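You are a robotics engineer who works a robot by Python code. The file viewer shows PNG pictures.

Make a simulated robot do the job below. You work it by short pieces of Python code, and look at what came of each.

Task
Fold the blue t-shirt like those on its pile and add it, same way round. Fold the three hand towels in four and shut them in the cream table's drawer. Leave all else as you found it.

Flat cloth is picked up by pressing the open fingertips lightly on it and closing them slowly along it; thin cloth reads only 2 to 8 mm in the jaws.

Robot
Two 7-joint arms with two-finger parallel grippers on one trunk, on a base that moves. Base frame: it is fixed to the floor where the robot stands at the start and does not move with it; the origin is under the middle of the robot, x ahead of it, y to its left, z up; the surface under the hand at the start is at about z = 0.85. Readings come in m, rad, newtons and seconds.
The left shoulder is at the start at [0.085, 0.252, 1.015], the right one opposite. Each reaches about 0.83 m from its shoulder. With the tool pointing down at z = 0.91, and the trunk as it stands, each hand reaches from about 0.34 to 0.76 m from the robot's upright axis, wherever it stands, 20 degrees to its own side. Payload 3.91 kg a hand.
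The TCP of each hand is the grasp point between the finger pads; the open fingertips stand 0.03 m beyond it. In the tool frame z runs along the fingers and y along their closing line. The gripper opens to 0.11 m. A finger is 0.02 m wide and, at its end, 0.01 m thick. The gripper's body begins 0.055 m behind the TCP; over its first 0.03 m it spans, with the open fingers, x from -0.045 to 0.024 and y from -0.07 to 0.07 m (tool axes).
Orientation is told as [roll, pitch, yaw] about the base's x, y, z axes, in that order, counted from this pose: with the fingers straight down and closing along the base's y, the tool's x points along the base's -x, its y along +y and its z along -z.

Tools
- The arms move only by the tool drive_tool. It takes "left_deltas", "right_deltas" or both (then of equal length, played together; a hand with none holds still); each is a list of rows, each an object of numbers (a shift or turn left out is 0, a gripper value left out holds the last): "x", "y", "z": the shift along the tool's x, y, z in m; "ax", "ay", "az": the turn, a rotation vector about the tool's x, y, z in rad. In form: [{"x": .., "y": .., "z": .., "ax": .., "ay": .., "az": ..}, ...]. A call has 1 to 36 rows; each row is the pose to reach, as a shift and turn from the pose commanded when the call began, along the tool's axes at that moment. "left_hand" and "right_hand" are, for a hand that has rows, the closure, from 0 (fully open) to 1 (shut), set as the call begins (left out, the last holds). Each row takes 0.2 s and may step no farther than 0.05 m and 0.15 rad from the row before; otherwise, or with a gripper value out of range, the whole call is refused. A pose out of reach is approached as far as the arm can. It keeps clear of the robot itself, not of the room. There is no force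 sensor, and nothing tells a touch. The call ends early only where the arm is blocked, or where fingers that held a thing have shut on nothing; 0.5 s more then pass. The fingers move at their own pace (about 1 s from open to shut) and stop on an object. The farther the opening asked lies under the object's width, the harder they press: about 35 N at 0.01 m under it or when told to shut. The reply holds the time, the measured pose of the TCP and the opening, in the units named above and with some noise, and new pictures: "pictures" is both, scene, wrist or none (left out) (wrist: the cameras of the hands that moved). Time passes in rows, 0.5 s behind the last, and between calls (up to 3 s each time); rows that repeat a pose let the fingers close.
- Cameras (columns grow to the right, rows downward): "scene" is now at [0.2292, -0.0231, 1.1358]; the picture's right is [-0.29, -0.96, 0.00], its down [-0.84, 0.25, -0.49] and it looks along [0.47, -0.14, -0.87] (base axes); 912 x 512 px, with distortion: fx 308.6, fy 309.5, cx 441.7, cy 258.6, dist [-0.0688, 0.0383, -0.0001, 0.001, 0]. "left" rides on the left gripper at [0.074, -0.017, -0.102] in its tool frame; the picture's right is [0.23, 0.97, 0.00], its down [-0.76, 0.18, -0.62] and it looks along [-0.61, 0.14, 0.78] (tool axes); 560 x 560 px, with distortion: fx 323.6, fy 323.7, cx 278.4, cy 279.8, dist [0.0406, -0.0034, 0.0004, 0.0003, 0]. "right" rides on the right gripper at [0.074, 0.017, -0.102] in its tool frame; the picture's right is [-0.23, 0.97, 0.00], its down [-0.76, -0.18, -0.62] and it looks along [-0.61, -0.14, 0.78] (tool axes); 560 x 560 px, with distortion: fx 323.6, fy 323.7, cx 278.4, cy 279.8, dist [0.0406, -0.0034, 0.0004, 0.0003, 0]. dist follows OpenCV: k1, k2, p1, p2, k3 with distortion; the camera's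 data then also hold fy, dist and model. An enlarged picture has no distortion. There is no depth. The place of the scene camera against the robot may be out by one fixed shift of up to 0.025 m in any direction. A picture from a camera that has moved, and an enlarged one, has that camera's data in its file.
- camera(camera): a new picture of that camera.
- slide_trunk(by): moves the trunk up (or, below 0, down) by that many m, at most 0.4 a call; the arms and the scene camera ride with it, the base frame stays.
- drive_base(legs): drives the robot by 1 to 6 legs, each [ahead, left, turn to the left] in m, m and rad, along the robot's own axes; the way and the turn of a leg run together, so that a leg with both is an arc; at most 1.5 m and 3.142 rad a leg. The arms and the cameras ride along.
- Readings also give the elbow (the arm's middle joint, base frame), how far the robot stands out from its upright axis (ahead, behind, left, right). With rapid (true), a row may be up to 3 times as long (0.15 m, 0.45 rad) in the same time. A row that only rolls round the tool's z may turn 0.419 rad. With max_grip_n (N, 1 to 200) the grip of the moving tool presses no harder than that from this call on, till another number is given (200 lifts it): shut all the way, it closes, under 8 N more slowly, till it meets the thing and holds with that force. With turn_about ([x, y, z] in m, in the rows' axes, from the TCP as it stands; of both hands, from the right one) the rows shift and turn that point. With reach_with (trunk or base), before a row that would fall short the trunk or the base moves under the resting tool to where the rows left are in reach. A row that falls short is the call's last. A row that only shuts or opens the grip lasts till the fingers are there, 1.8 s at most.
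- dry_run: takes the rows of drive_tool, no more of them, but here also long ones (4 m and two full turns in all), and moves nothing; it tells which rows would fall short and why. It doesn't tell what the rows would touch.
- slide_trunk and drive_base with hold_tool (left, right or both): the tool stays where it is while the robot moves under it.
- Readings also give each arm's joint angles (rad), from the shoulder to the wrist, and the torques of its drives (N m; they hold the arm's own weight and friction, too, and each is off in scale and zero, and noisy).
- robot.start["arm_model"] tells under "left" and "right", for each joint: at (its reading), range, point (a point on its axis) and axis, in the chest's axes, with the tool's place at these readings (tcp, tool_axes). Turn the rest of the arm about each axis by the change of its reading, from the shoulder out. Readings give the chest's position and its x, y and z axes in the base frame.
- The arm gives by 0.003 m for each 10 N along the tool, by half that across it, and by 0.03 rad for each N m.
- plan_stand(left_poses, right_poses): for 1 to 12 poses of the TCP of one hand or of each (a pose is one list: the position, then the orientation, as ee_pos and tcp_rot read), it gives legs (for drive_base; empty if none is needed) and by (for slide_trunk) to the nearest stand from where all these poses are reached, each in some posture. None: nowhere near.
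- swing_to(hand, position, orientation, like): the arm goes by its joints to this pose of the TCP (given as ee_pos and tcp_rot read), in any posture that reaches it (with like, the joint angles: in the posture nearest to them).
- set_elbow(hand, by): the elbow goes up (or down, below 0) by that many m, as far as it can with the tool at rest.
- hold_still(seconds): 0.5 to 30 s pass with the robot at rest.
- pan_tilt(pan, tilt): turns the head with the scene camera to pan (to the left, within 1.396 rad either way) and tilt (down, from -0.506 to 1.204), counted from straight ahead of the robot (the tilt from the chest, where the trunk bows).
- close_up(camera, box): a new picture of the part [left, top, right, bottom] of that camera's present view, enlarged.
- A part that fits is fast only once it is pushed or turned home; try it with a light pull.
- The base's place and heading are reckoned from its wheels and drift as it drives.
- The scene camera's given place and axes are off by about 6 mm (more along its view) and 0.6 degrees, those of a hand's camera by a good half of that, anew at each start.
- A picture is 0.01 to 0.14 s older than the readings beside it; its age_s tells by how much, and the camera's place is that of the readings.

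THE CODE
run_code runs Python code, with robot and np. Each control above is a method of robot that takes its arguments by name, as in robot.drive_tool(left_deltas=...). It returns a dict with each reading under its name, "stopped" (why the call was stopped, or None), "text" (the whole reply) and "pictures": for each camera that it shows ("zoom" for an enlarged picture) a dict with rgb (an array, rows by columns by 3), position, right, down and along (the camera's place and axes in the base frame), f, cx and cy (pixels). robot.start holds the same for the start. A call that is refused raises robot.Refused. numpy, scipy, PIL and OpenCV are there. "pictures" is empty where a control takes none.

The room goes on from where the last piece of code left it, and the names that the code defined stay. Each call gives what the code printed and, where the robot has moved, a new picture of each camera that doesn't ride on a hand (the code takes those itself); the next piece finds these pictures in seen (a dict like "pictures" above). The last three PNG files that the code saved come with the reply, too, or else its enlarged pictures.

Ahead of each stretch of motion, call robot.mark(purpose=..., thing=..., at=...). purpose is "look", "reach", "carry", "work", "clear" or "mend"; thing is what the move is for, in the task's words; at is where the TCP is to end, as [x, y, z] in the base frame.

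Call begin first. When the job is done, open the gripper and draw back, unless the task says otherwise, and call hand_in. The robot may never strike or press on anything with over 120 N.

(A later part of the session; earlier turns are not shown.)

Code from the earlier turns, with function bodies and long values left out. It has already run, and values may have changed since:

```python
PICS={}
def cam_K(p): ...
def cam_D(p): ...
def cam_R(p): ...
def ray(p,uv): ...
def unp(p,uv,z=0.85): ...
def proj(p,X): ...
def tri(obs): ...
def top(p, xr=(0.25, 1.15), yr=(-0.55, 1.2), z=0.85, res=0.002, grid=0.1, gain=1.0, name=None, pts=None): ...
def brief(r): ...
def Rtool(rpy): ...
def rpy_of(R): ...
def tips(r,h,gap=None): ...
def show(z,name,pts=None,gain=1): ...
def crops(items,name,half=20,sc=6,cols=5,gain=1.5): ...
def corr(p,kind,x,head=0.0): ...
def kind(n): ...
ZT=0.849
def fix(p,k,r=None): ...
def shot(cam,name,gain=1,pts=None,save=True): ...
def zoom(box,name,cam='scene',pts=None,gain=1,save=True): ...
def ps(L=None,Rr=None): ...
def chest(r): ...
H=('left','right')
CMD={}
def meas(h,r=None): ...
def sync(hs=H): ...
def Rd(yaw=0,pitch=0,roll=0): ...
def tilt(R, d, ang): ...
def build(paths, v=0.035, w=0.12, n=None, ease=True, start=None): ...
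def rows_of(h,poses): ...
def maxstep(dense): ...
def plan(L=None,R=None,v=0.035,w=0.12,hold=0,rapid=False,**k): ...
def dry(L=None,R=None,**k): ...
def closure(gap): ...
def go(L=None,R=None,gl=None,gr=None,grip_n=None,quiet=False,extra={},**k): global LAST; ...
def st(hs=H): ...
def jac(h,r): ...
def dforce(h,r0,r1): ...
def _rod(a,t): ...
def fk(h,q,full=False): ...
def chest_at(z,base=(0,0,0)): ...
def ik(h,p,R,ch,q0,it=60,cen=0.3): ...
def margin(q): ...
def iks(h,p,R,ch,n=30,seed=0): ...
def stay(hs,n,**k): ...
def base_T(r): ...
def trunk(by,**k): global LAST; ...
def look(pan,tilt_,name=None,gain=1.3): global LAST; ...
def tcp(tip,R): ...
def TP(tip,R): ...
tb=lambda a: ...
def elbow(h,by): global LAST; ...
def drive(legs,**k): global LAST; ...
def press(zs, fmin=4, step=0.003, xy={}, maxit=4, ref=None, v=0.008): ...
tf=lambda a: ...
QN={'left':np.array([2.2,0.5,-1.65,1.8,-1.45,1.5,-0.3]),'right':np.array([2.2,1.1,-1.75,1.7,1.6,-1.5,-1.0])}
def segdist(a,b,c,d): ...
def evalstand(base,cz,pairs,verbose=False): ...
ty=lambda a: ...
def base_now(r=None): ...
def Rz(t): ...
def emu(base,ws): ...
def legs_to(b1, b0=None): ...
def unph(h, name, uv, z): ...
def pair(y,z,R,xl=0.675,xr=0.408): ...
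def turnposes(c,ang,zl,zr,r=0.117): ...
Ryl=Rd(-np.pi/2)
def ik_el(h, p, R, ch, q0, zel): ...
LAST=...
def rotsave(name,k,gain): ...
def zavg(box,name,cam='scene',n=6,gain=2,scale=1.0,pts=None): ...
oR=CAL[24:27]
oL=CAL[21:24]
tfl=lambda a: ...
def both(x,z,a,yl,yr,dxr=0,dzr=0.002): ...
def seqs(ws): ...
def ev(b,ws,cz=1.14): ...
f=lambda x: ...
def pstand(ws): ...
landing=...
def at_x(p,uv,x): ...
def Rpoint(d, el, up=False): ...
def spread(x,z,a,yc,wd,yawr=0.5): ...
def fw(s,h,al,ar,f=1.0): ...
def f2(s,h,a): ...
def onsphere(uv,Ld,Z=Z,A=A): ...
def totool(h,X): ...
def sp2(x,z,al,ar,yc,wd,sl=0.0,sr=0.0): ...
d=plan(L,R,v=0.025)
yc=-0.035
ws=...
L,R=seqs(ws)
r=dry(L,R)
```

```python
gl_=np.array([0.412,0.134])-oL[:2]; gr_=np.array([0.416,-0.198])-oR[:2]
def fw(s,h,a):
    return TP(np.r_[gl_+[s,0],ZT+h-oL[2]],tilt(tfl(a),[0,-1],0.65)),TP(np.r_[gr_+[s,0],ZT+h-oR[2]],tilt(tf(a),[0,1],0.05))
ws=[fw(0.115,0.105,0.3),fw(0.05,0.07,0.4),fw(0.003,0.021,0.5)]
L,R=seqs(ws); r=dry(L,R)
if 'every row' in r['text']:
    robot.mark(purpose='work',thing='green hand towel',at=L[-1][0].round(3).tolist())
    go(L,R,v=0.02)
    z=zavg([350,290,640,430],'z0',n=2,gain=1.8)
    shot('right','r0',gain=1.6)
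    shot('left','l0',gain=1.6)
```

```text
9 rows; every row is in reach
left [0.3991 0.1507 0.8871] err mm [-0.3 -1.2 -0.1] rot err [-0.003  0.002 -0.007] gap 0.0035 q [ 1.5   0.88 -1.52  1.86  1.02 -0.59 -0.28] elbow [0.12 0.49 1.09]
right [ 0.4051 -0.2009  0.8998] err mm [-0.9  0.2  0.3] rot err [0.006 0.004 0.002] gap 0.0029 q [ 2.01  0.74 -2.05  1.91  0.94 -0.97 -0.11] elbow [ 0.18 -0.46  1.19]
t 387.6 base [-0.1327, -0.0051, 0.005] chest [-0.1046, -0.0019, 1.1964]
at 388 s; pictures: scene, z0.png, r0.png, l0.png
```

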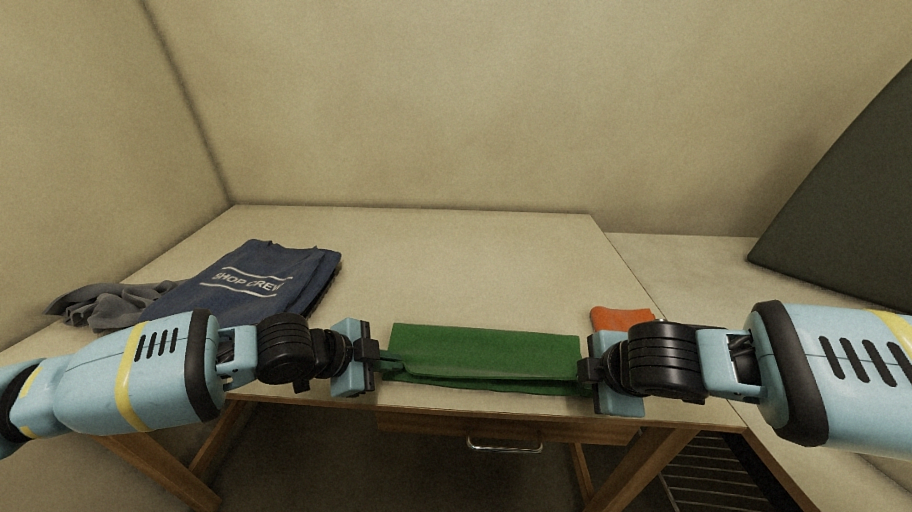

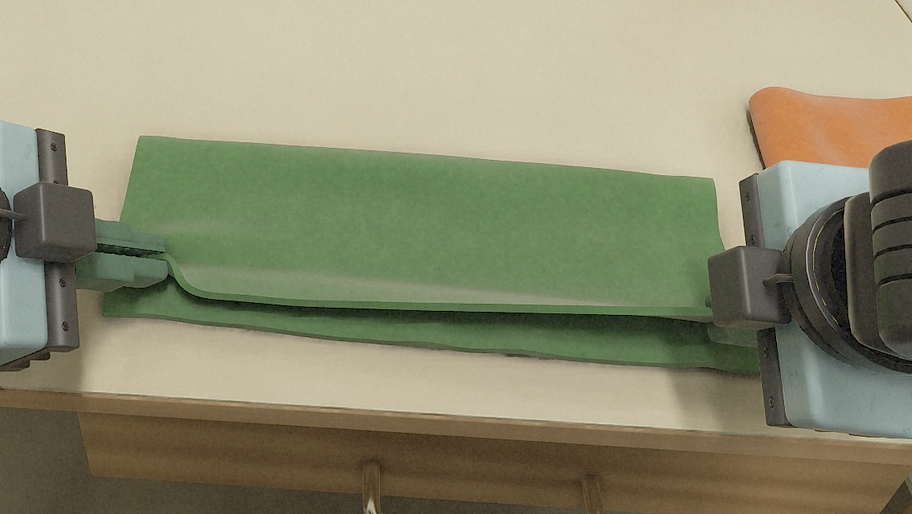

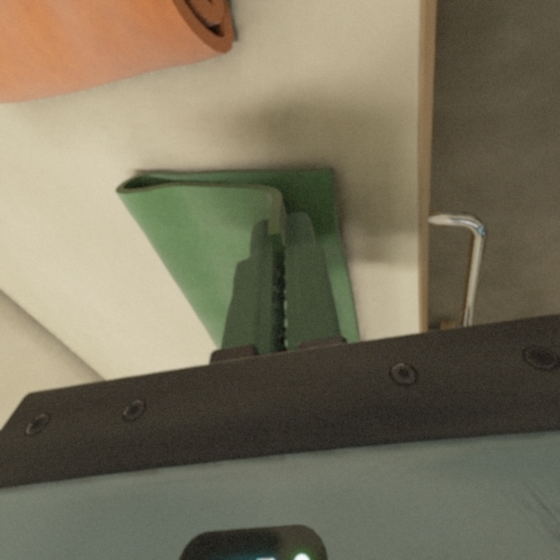

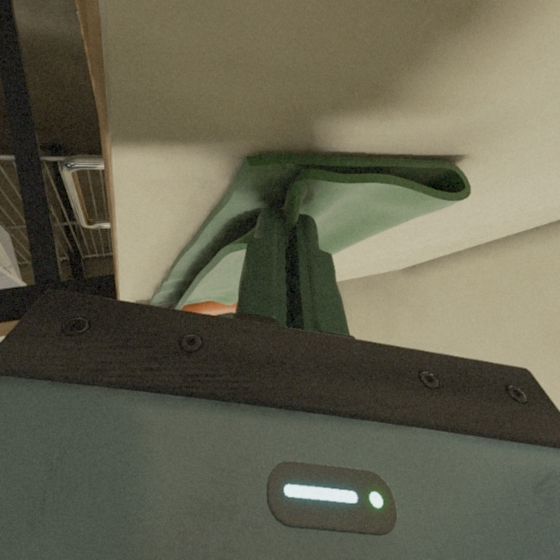

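```python
pl,RL=CMD['left']; pr,RR=CMD['right']
RG=tilt(Rd(0.0),[0,-1],0.1)
hv=TP([0.468,0.143,0.915],RG)
L=[(pl-0.03*RL[:,2]+[-0.012,0,0.004],None),(pl+[-0.03,0.12,0.10],None),(np.array([0.36,0.40,1.06]),tilt(tfl(0.3),[0,-1],0.2))]
R=[(pr-0.03*RR[:,2]+[-0.01,0,0.002],None),(np.array([0.42,-0.10,0.98]),tilt(Rd(0.9),[1,0],0.2)),hv]
r=dry(L,R)
if 'every row' in r['text']:
    robot.mark(purpose='clear',thing='green hand towel',at=L[-1][0].round(3).tolist())
    stay(H,2,gl=0.028,gr=0.028,grip_n=200,quiet=True)
    robot.mark(purpose='reach',thing='green hand towel',at=hv[0].round(3).tolist())
    go(L,R,v=0.035,w=0.14,gr=0.043)
    z=zavg([350,290,640,430],'z0',n=2,gain=1.8)
    p=shot('right','r0',gain=1.6,pts=landing('right'))
    top(p,(0.36,0.60),(0.02,0.24),z=ZT+0.005,res=0.0004,grid=0.02,gain=1.6,name='t0',pts=landing('right'));
```

```text
17 rows; right hand would fall short: row 15, 16, 17 (row 15: the arm would meet the robot's body; short by 0.041 m and 0.122 rad; no clear posture reaches the last pose from here; it does with the base 0.071 m ahead and 0.071 to the left; with reach_with the robot looks for a place from which the rows are in reach)
at 388 s; pictures: scene
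```

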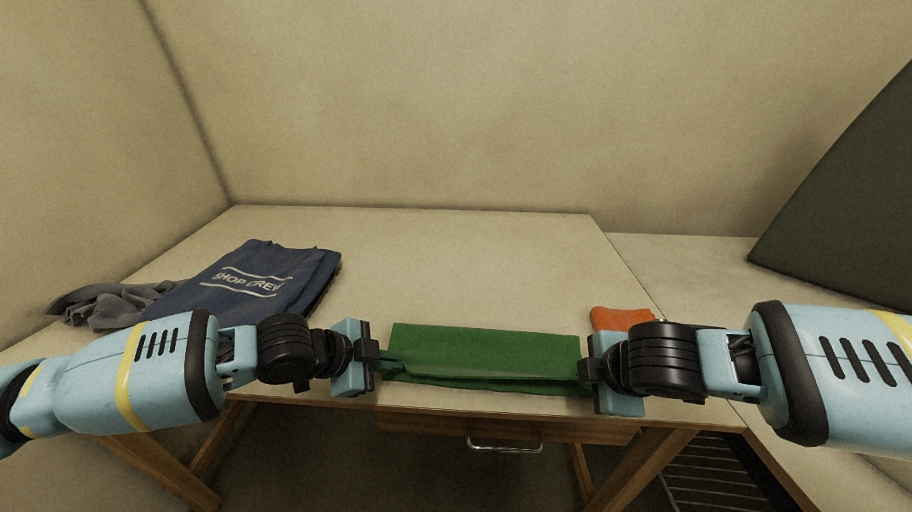

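```python
L=[(pl-0.03*RL[:,2]+[-0.012,0,0.004],None),(pl+[-0.02,0.08,0.08],None),(np.array([0.36,0.33,1.05]),tilt(tfl(0.2),[0,-1],0.1))]
R=[(pr-0.03*RR[:,2]+[-0.01,0,0.002],None),(np.array([0.36,-0.14,0.97]),tilt(Rd(1.0),[1,0],0.25)),(np.array([0.30,-0.03,0.99]),tilt(Rd(0.1),[0,-1],0.05))]
r=dry(L,R)
bs=(0.04,0.13,0.0)
print(evalstand(bs,1.195,[{'right':hv},{'right':TP([0.468,0.143,0.85],RG)},{'right':TP([0.468,-0.18,0.875],tilt(Rd(0),[0,1],0.6))}],True)[0])
if 'every row' in r['text']:
    robot.mark(purpose='clear',thing='green hand towel',at=L[-1][0].round(3).tolist())
    stay(H,2,gl=0.028,gr=0.028,grip_n=200,quiet=True)
    go(L,R,v=0.035,w=0.14)
    z=zavg([350,290,640,430],'z0',n=2,gain=1.8)
```

```text
16 rows; every row is in reach
right [0.468 0.146 0.945] [ 1.96  0.13 -1.76  1.64  1.58 -1.48  1.51] el [ 0.42 -0.13  1.19] wrist in chest [0.4  0.03 0.08]
right [0.468 0.146 0.88 ] [ 1.81  0.11 -1.79  1.59  1.44 -1.44  1.5 ] el [ 0.42 -0.13  1.14] wrist in chest [0.42 0.03 0.02]
right [ 0.468 -0.197  0.9  ] [ 1.58  1.28 -1.55  1.81  1.99 -1.03  0.31] el [ 0.2  -0.43  1.15] wrist in chest [ 0.42 -0.43  0.01]
0.5148202209988753
left [0.3607 0.3295 1.0493] err mm [ 0.7 -0.5 -0.7] rot err [-0.001  0.003 -0.006] gap 0.0275 q [ 1.96  1.12 -1.47  1.89  1.56 -1.48 -0.8 ] elbow [0.08 0.54 1.2 ]
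right [ 0.2993 -0.03    0.9915] err mm [-0.7  0.   1.5] rot err [0.    0.005 0.001] gap 0.0281 q [ 2.08  0.29 -1.76  1.78  1.68 -1.45  1.37] elbow [ 0.24 -0.32  1.23]
t 392.1 base [-0.1327, -0.0052, 0.005] chest [-0.1046, -0.0019, 1.1966]
at 392 s; pictures: scene, z0.png
```

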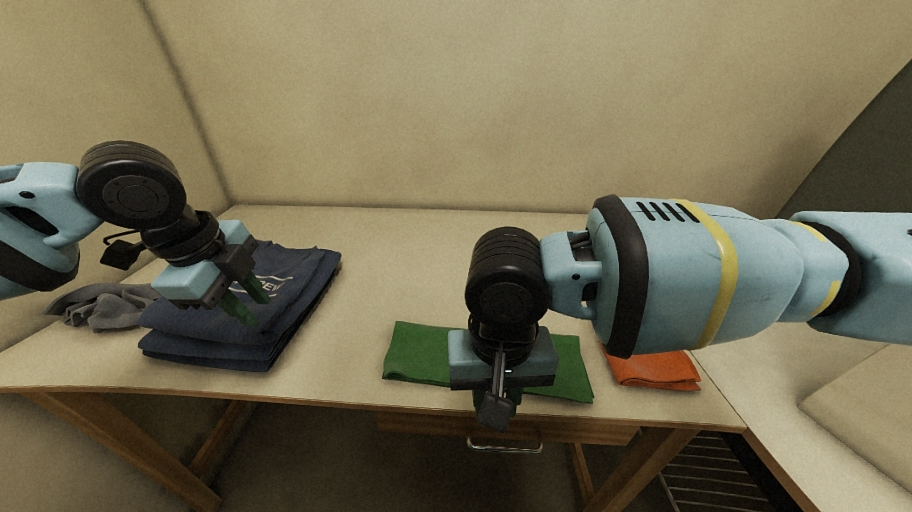

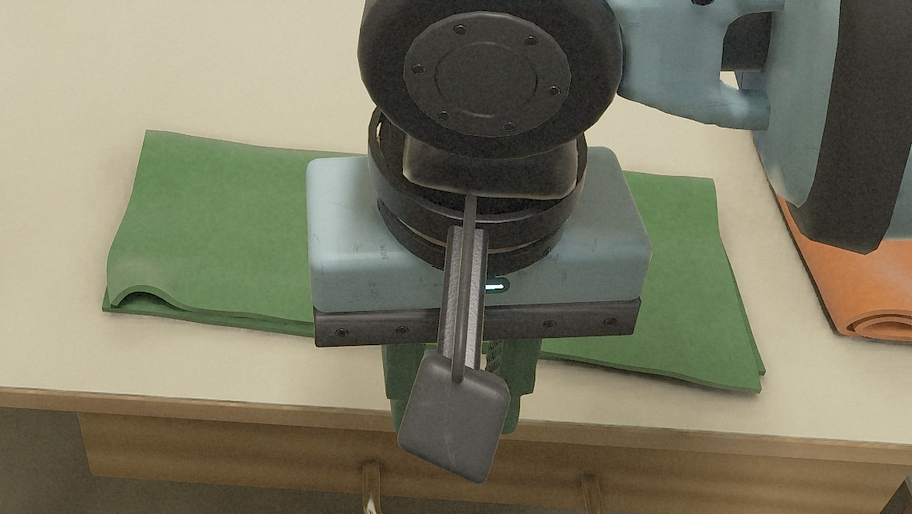

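```python
robot.mark(purpose='reach',thing='green hand towel',at=[0.47,0.146,0.945])
drive([legs_to((0.04,0.135,0.0))])
p=shot('right','r0',gain=1.6,pts=landing('right'))
top(p,(0.34,0.62),(-0.12,0.26),z=ZT+0.005,res=0.0005,grid=0.02,gain=1.6,name='t0',pts=landing('right'));
```

```text
left [0.5323 0.469  1.0491] err mm [ 0.7 -0.5 -0.7] rot err [-0.001  0.003 -0.005] gap 0.0275 q [ 1.96  1.12 -1.47  1.89  1.56 -1.48 -0.8 ] elbow [0.25 0.68 1.2 ]
right [0.471  0.1093 0.9911] err mm [-0.7  0.   1.5] rot err [0.    0.005 0.002] gap 0.0281 q [ 2.08  0.29 -1.76  1.78  1.68 -1.44  1.37] elbow [ 0.41 -0.18  1.23]
t 394.4 base [0.0388, 0.1375, 0.004] chest [0.0668, 0.1378, 1.1968]
at 394 s; pictures: scene, r0.png, t0.png
```

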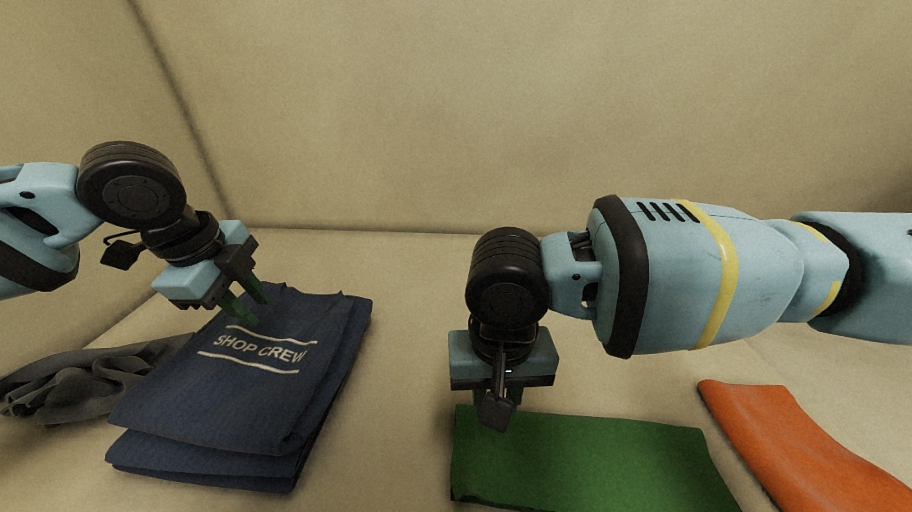

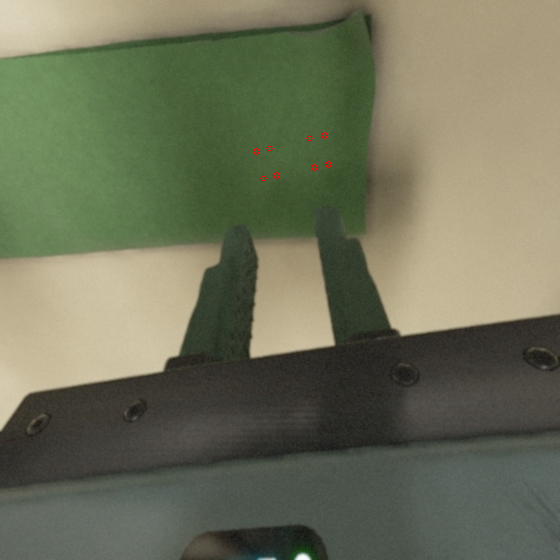

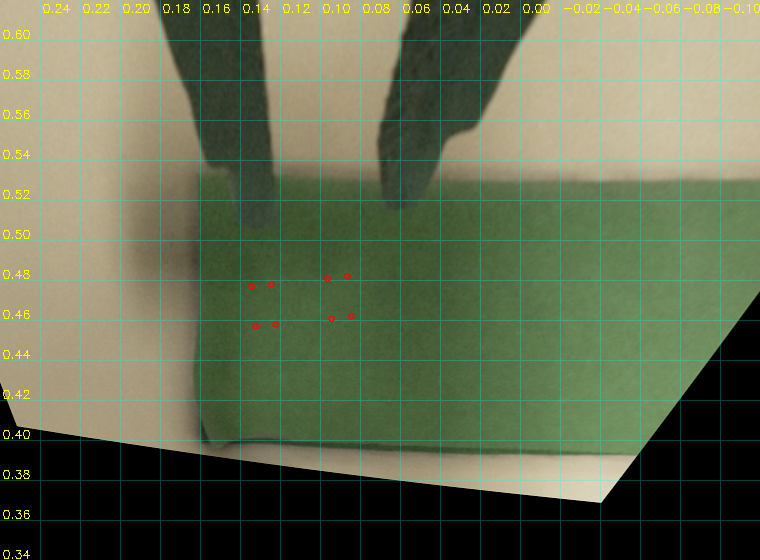

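```python
yaw=0.0; u=np.array([1.,0]); v=np.array([0,-1.]); RG=tilt(Rd(yaw),v,0.1)
t0=tcp(np.r_[0.465-oR[0],0.1395,0.853],RG); print(t0)
robot.mark(purpose='reach',thing='green hand towel',at=t0.round(3).tolist())
go(None,[(t0+[0,0,0.016],RG)],gr=0.048,v=0.028,quiet=True)
shot('right','r0',gain=1.6,pts=landing('right'))
press({'right':t0[2]},fmin=6,step=0.002,maxit=3)
shot('right','r1',gain=1.6);
```

```text
[0.4664 0.1425 0.8829]
{'right': ([-0.8, -1.3, 3.6], 0.8855, np.float64(0.8829))}
{'right': ([-1.2, -1.5, 6.1], 0.8847, np.float64(0.8809))}
at 398 s; pictures: scene, r0.png, r1.png
```

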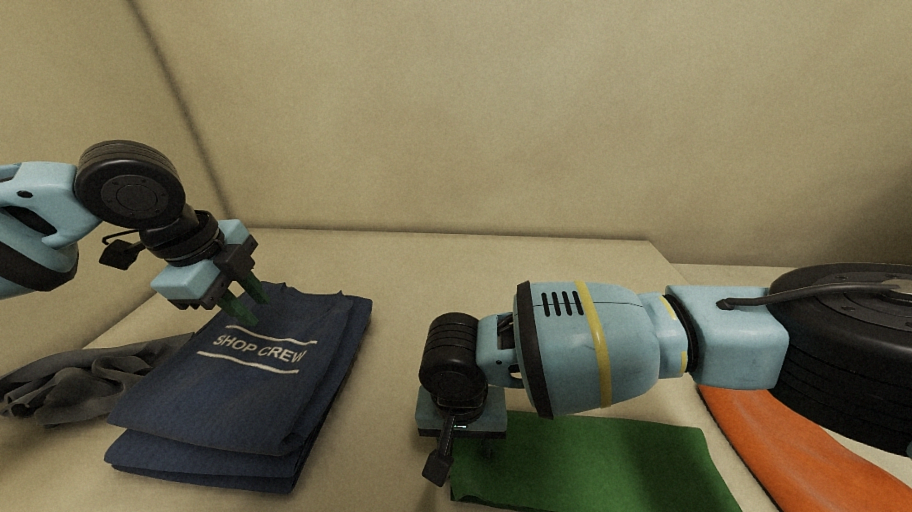

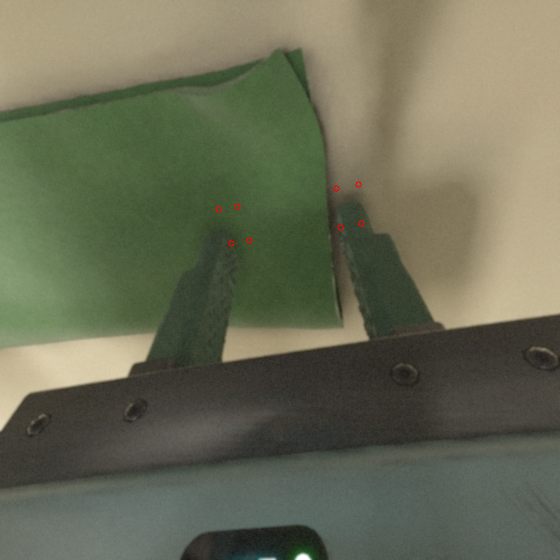

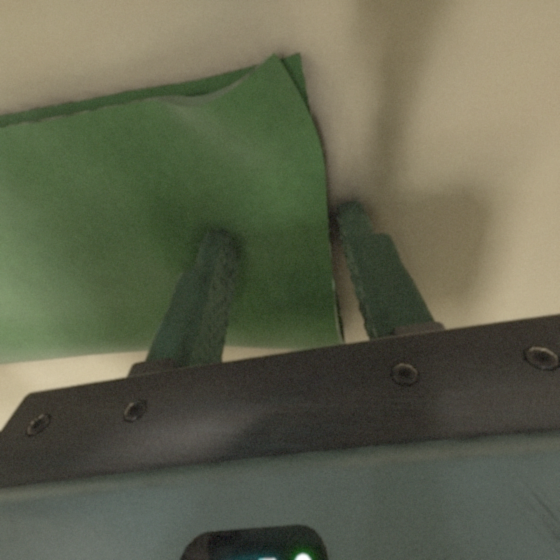

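```python
robot.mark(purpose='work',thing='green hand towel',at=CMD['right'][0].round(3).tolist())
stay(['right'],5,gr=0.0,grip_n=25)
zoom([170,60,420,310],'r1',cam='right',gain=1.8)
p=shot('scene','s0',gain=1.6,save=False)
top(p,(0.36,0.66),(-0.3,0.22),z=ZT+0.007,res=0.0007,grid=0.05,gain=1.7,name='t0');
```

```text
right [0.465  0.1424 0.8861] err mm [-1.4 -0.1  5.2] rot err [-0.003  0.002  0.   ] gap 0.0104 q [ 1.92  0.13 -1.89  1.63  1.52 -1.36  1.52] elbow [ 0.42 -0.13  1.17]
t 400.6 base [0.039, 0.1376, 0.004] chest [0.0663, 0.1376, 1.1958]
at 401 s; pictures: scene, r1.png, t0.png
```

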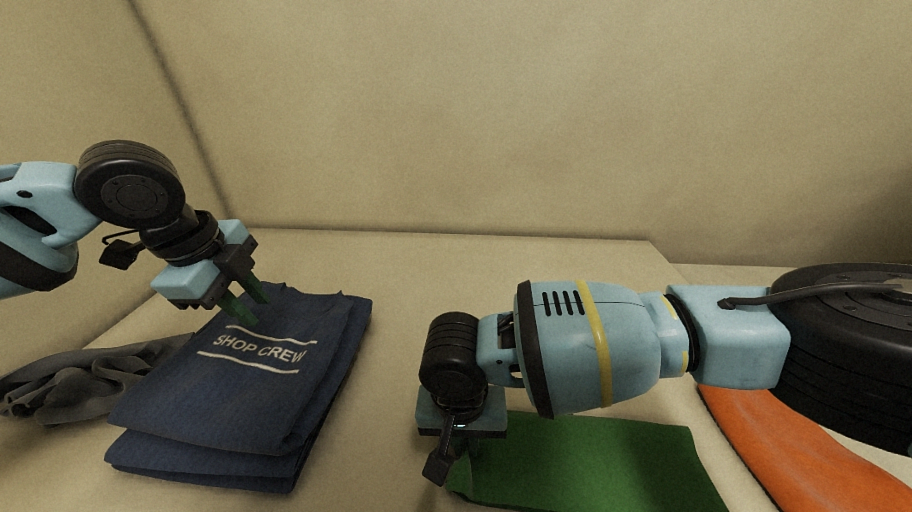

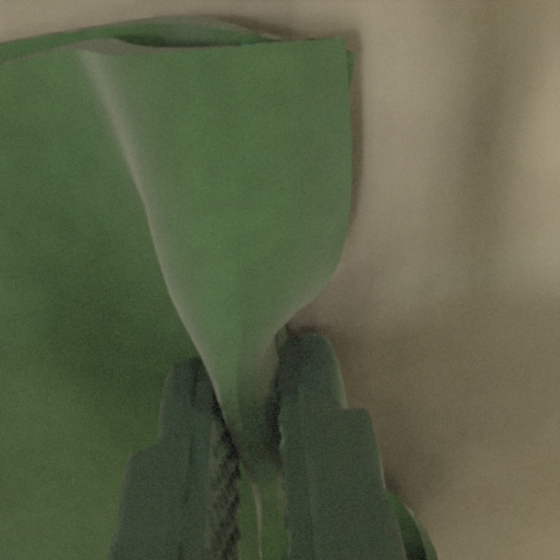

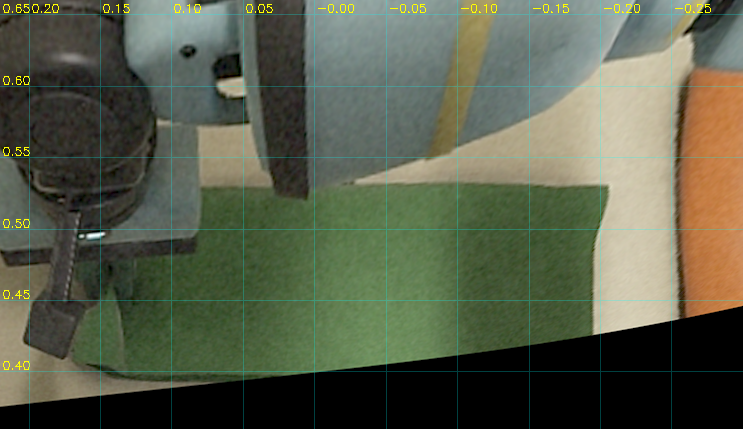

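```python
tip0=CMD['right'][0]+0.03*CMD['right'][1][:,2]; print(tip0)
S=tip0[1]-(-0.198-oR[1]+0.036)
R=[f2(0.03,0.07,0.05),f2(S*0.5,0.14,-0.2),f2(S-0.05,0.095,-0.55),f2(S-0.003,0.032,-0.7)]
r=dry(None,R)
if 'every row' in r['text']:
    robot.mark(purpose='work',thing='green hand towel',at=R[-1][0].round(3).tolist())
    go(None,R,v=0.024)
    z=zavg([560,380,790,512],'z0',n=2,gain=1.8)
    shot('right','r0',gain=1.6);
```

```text
[0.4664 0.1395 0.851 ]
15 rows; every row is in reach
right [ 0.4649 -0.1805  0.9085] err mm [-1.5 -0.4  1.6] rot err [-0.     0.007  0.002] gap 0.0078 q [ 1.69  1.3  -1.69  1.8   2.15 -0.98  0.2 ] elbow [ 0.2  -0.43  1.16]
t 405.2 base [0.039, 0.1377, 0.004] chest [0.0664, 0.1377, 1.1972]
at 405 s; pictures: scene, z0.png, r0.png
```

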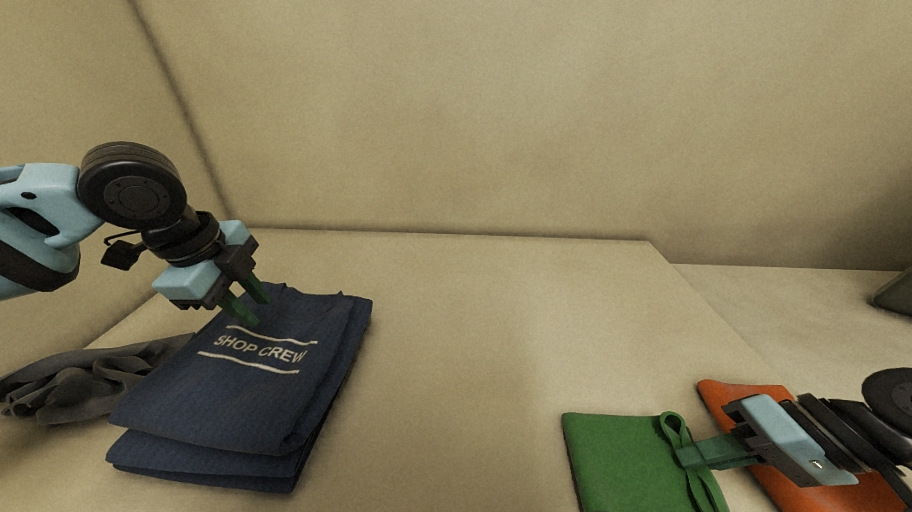

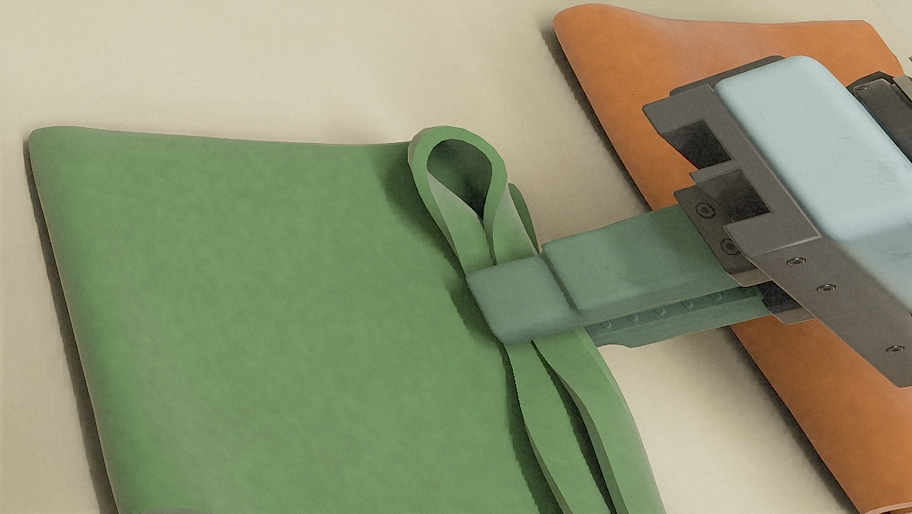

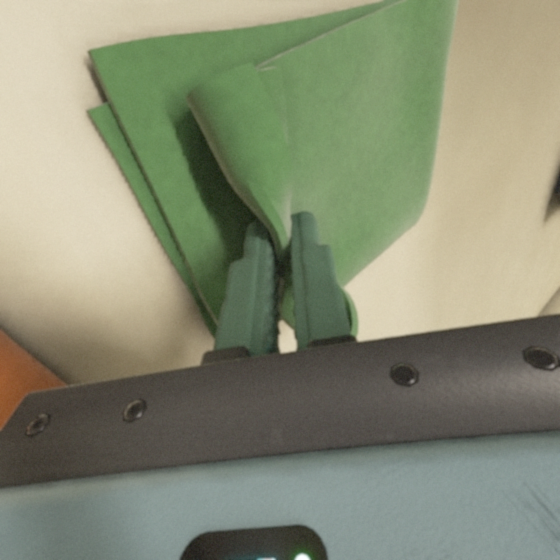

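```python
print(unp(PICS['r0'],[(89,51),(88,112)],ZT+0.007),unp(PICS['r0'],(190,95),0.895))
pr,RR=CMD['right']
R=[(pr+[0,-0.03,0.004],None),(pr+[0,-0.06,0.03],None),(pr+[0.02,-0.05,0.11],tilt(Rd(0.1),[0,1],0.35))]
r=dry(None,R)
if 'every row' in r['text']:
    robot.mark(purpose='clear',thing='green hand towel',at=R[-1][0].round(3).tolist())
    stay(['right'],2,gr=0.04,grip_n=200,quiet=True)
    go(None,R,v=0.022)
    z=zavg([540,380,790,512],'z0',n=2,gain=1.8)
    p=shot('right','r0',gain=1.6)
    top(p,(0.36,0.60),(-0.26,0.02),z=ZT+0.012,res=0.0005,grid=0.02,gain=1.6,name='t0');
```

```text
[[ 0.3847 -0.1947  0.856 ]
 [ 0.3991 -0.2039  0.856 ]] [ 0.4001 -0.1853  0.895 ]
8 rows; every row is in reach
right [ 0.4853 -0.2308  1.0183] err mm [-1.1 -0.7  1.4] rot err [0.002 0.006 0.001] gap 0.0397 q [ 1.96  1.3  -1.58  1.82  1.89 -1.41  0.41] elbow [ 0.21 -0.43  1.19]
t 408.5 base [0.039, 0.1377, 0.004] chest [0.0658, 0.1377, 1.1977]
at 408 s; pictures: scene, z0.png, r0.png, t0.png
```

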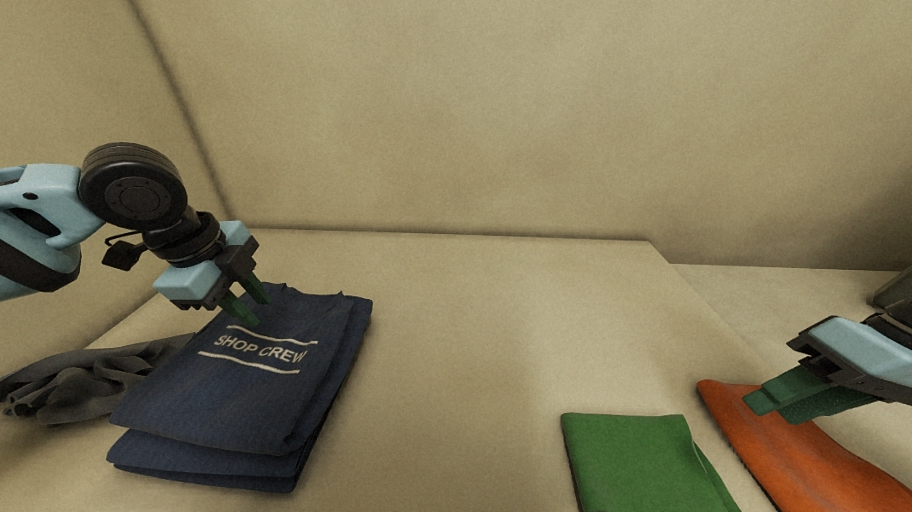

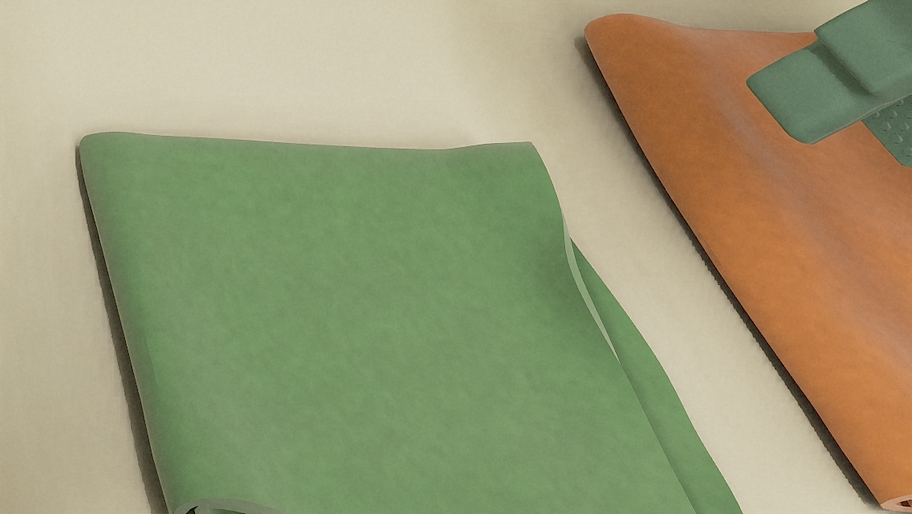

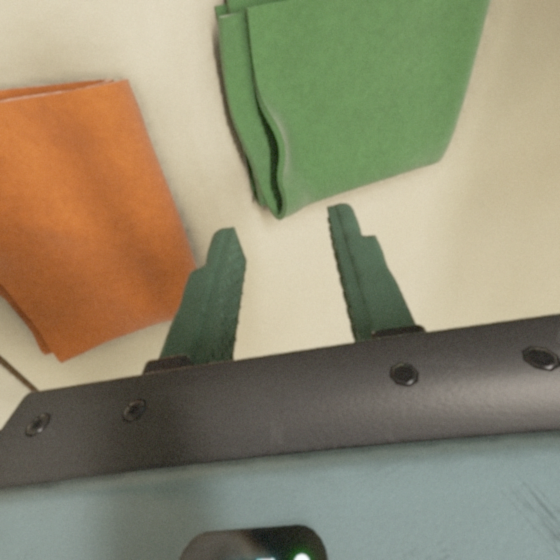

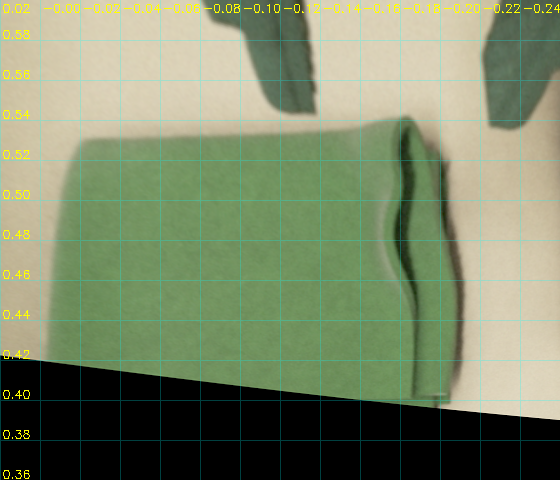

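```python
z=zavg([0,300,240,440],'z0',n=4,gain=2.0)
top(z,(0.38,0.78),(0.58,0.94),z=ZT+0.006,res=0.0006,grid=0.05,name='t0');
shot('left','l0',gain=1.8);
```

```text
at 408 s; pictures: z0.png, t0.png, l0.png
```

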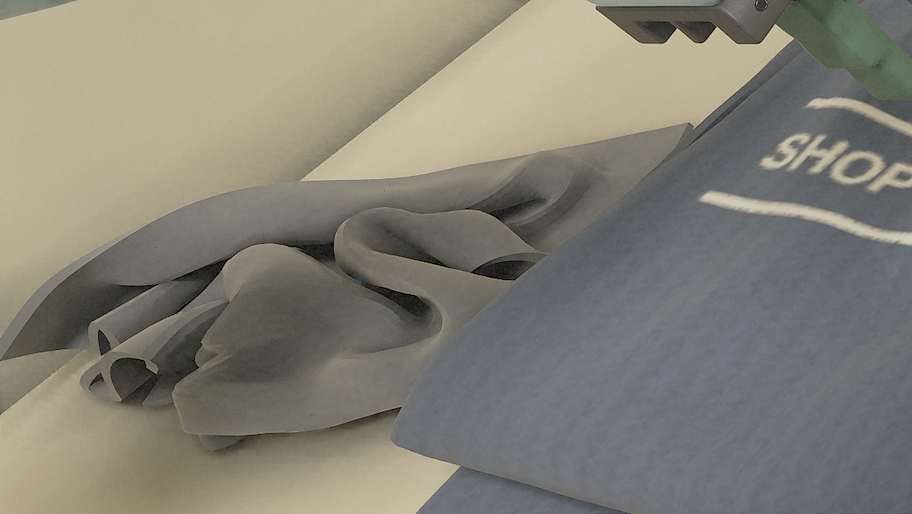

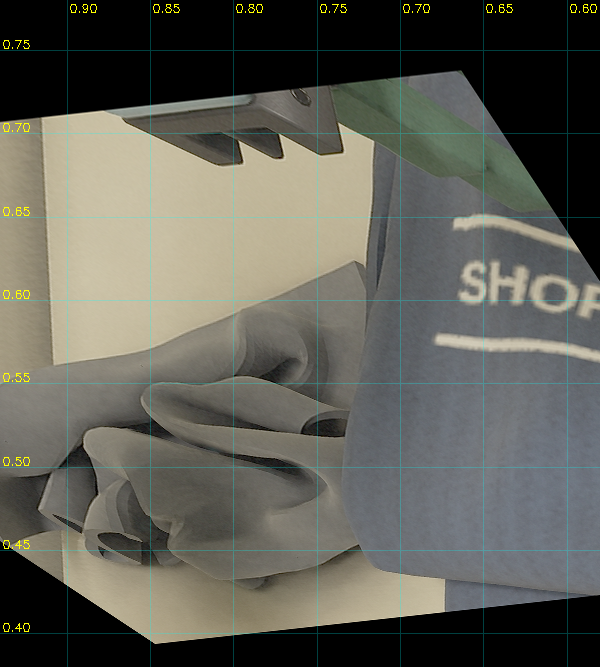

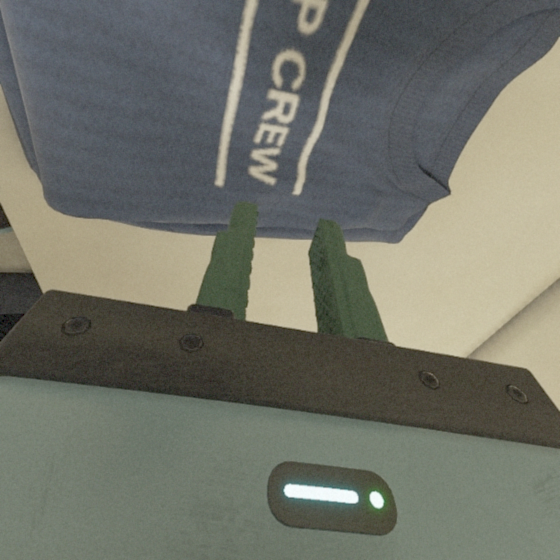

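```python
QN['right']=np.array(LAST['right_joint angles']); QN['left']=np.array(LAST['left_joint angles'])
b=base_now()
RGg=tilt(Rz(-0.6)@Ryl,[0.56,0.83],0.1)
hv=TP([0.605,0.715,0.965],RGg)
evalstand(b,1.196,[{'left':hv},{'left':TP([0.605,0.72,0.846],RGg)}],True)
L=[hv]; R=[(np.array([0.50,-0.05,1.08]),tilt(Rd(0.3),[1,0.4],0.5))]
r=dry(L,R)
if 'every row' in r['text']:
    robot.mark(purpose='reach',thing='grey hand towel',at=hv[0].round(3).tolist())
    go(L,R,gl=0.039,v=0.035)
    p=shot('left','l0',gain=1.8,pts=landing('left'))
    top(p,(0.48,0.72),(0.62,0.86),z=ZT+0.004,res=0.0004,grid=0.02,gain=1.8,name='t0',pts=landing('left'));
```

```text
left [0.603 0.713 0.995] [ 1.89  1.   -1.52  0.97  1.46 -1.52 -2.21] el [0.29 0.66 1.18] wrist in chest [0.5  0.56 0.17]
left [0.603 0.718 0.876] [ 1.65  0.93 -1.48  0.83  1.46 -1.3  -2.26] el [0.3  0.64 1.13] wrist in chest [0.54 0.56 0.06]
10 rows; every row is in reach
left [0.6049 0.7108 0.9934] err mm [ 1.6 -1.7 -1.5] rot err [-0.002  0.001 -0.002] gap 0.0386 q [ 1.9   1.   -1.52  0.96  1.46 -1.52 -2.21] elbow [0.29 0.65 1.18]
right [ 0.4991 -0.0501  1.0812] err mm [-0.9 -0.1  1.2] rot err [-0.001  0.002  0.001] gap 0.0397 q [ 2.1   0.96 -1.55  2.23  1.34 -1.33  1.02] elbow [ 0.3  -0.37  1.22]
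t 411.0 base [0.039, 0.1377, 0.004] chest [0.0668, 0.1377, 1.1958]
at 411 s; pictures: scene, l0.png, t0.png
```

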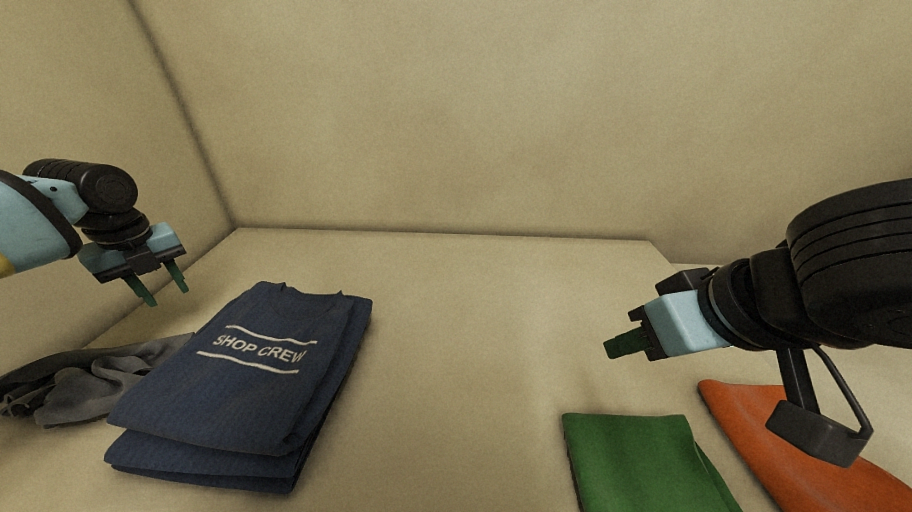

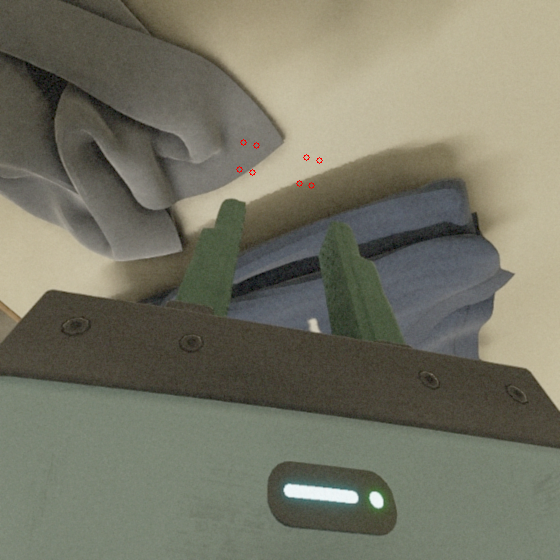

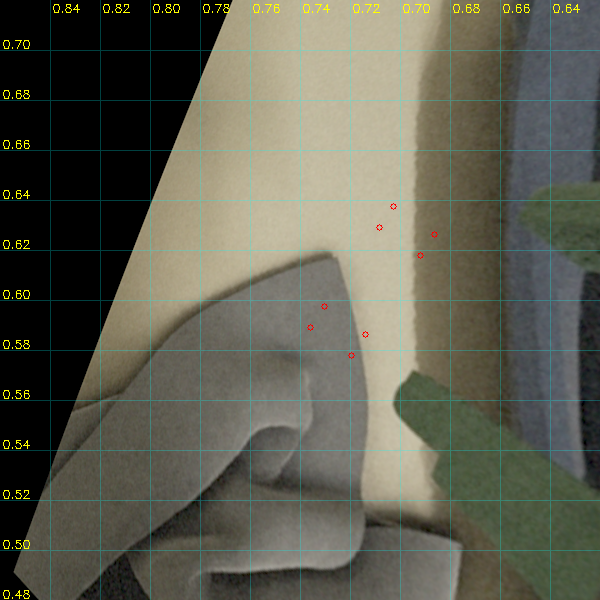

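```python
an=-0.48; dd=np.array([np.cos(an),np.sin(an)])
RGg=tilt(tilt(Rz(an)@Ryl,[-dd[1],dd[0]],0.06),-dd,0.04)
cn=unph('left','l0',(285,138),ZT+0.003); print(cn)
cc=cn[:2]-0.015*dd-[0.0015,-0.0015]
dn=TP(np.r_[cc,0.846],RGg); print(dn[0])
r=dry([(dn[0]+[0,0,0.02],RGg),(dn[0]-[0,0,0.004],RGg)])
if 'every row' in r['text']:
    robot.mark(purpose='reach',thing='grey hand towel',at=dn[0].round(3).tolist())
    go([(dn[0]+[0,0,0.016],RGg)],None,gl=0.038,v=0.028,quiet=True)
    shot('left','l0',gain=1.7,pts=landing('left'))
    press({'left':dn[0][2]},fmin=5,step=0.002,maxit=3)
    zoom([170,110,400,340],'l1',cam='left',gain=1.8)
```

```text
[0.6179 0.7293 0.8483]
[0.6033 0.7356 0.8759]
6 rows; every row is in reach
{'left': ([-0.1, -0.7, 6.9], 0.8787, np.float64(0.8759))}
at 414 s; pictures: scene, l0.png, l1.png
```

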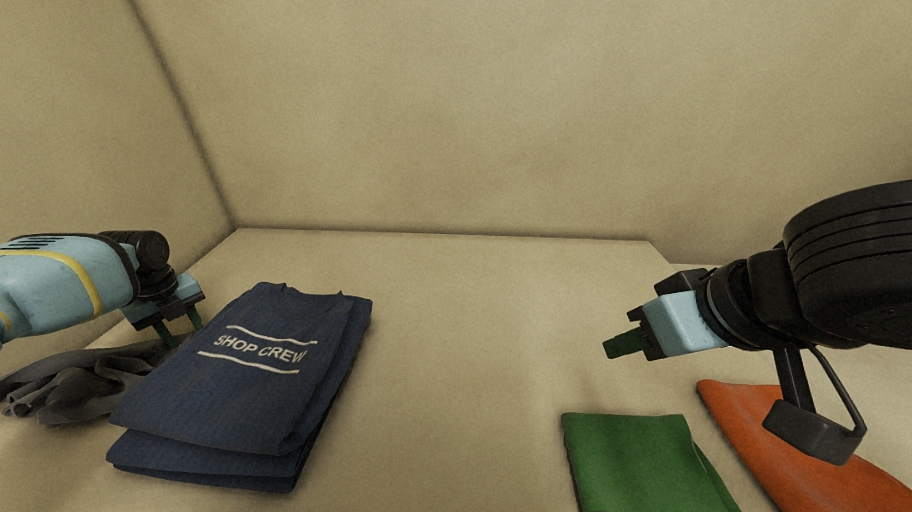

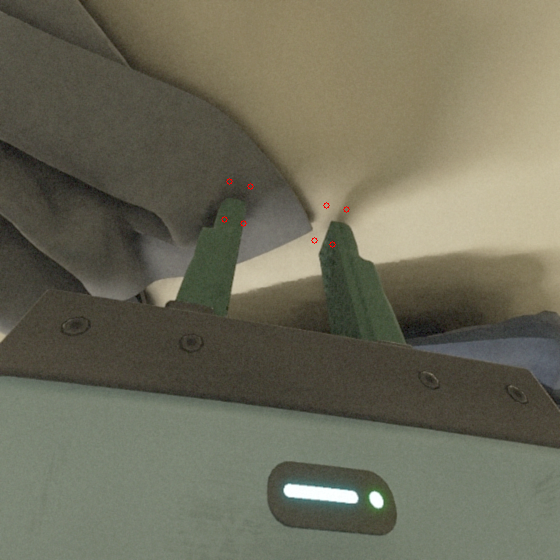

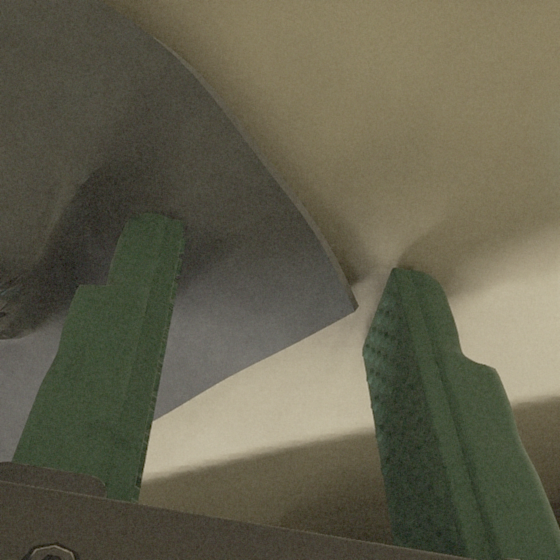

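```python
robot.mark(purpose='work',thing='grey hand towel',at=CMD['left'][0].round(3).tolist())
stay(['left'],5,gl=0.0,grip_n=25)
zoom([190,130,400,340],'l1',cam='left',gain=1.8)
L=[TP([0.595,0.74,0.98],tilt(RGg,[1,0.8],0.15)),TP([0.585,0.73,1.20],tilt(Rz(-0.1)@Ryl,[1,0.8],0.7)),TP([0.60,0.64,1.37],Rz(0.45)@tfl(1.05)),TP([0.68,0.27,1.385],Rz(0.5)@tfl(1.0))]
r=dry(L)
evalstand(b,1.196,[{'left':x} for x in L],True);
```

```text
left [0.6044 0.7346 0.8791] err mm [ 1.1 -1.   3.2] rot err [-0.002  0.001 -0.005] gap 0.0032 q [ 1.69  0.82 -1.52  0.57  1.52 -1.35 -2.31] elbow [0.32 0.61 1.13]
t 416.0 base [0.039, 0.1376, 0.004] chest [0.0657, 0.1371, 1.197]
29 rows; every row is in reach
left [0.592 0.735 1.009] [ 1.91  1.08 -1.52  1.08  1.38 -1.49 -2.05] el [0.26 0.67 1.19] wrist in chest [0.48 0.56 0.18]
left [0.57  0.718 1.223] [ 2.18  1.26 -1.34  1.56  1.08 -1.6  -1.5 ] el [0.21 0.7  1.23] wrist in chest [0.32 0.5  0.31]
left [0.577 0.629 1.385] [ 2.32  1.1  -1.16  1.64  0.96 -1.64 -0.83] el [0.24 0.68 1.27] wrist in chest [0.24 0.42 0.39]
left [0.658 0.258 1.401] [ 2.46  0.15 -1.4   1.11  0.92 -1.82 -0.36] el [0.37 0.41 1.36] wrist in chest [0.31 0.04 0.45]
at 417 s; pictures: scene, l1.png
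```

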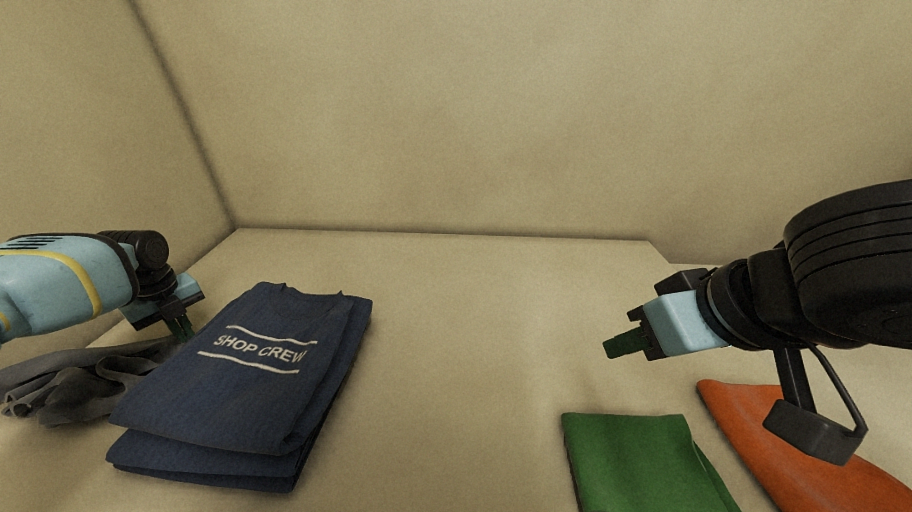

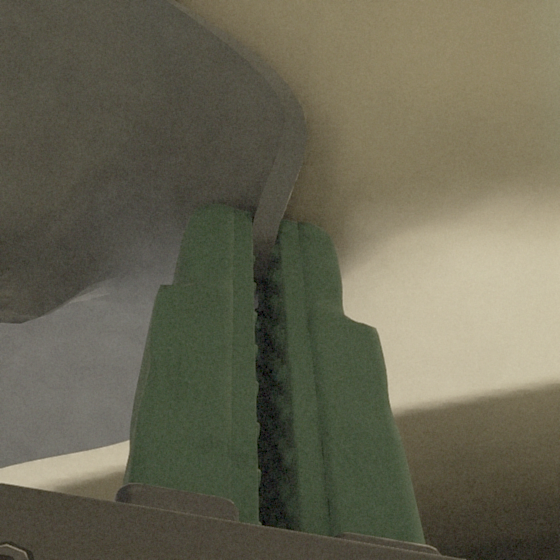

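```python
robot.mark(purpose='carry',thing='grey hand towel',at=L[-1][0].round(3).tolist())
go(L,None,v=0.036)
```

```text
left [0.6585 0.2563 1.4004] err mm [ 0.7 -1.6 -0.8] rot err [-0.002 -0.001 -0.006] gap 0.0029 q [ 2.45  0.15 -1.37  1.12  0.89 -1.83 -0.37] elbow [0.37 0.41 1.36]
t 422.8 base [0.039, 0.1377, 0.004] chest [0.0661, 0.1378, 1.1973]
at 423 s; pictures: scene
```

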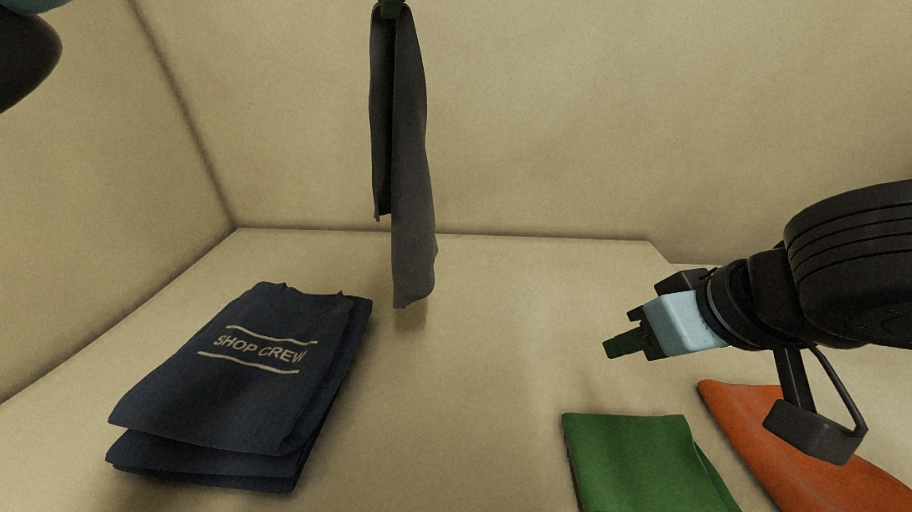

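```python
zavg([290,20,530,340],'z0',n=1,gain=1.8)
shot('left','l0',gain=1.7)
shot('scene','s0',gain=1.5);
```

```text
at 425 s; pictures: z0.png, l0.png, s0.png
```

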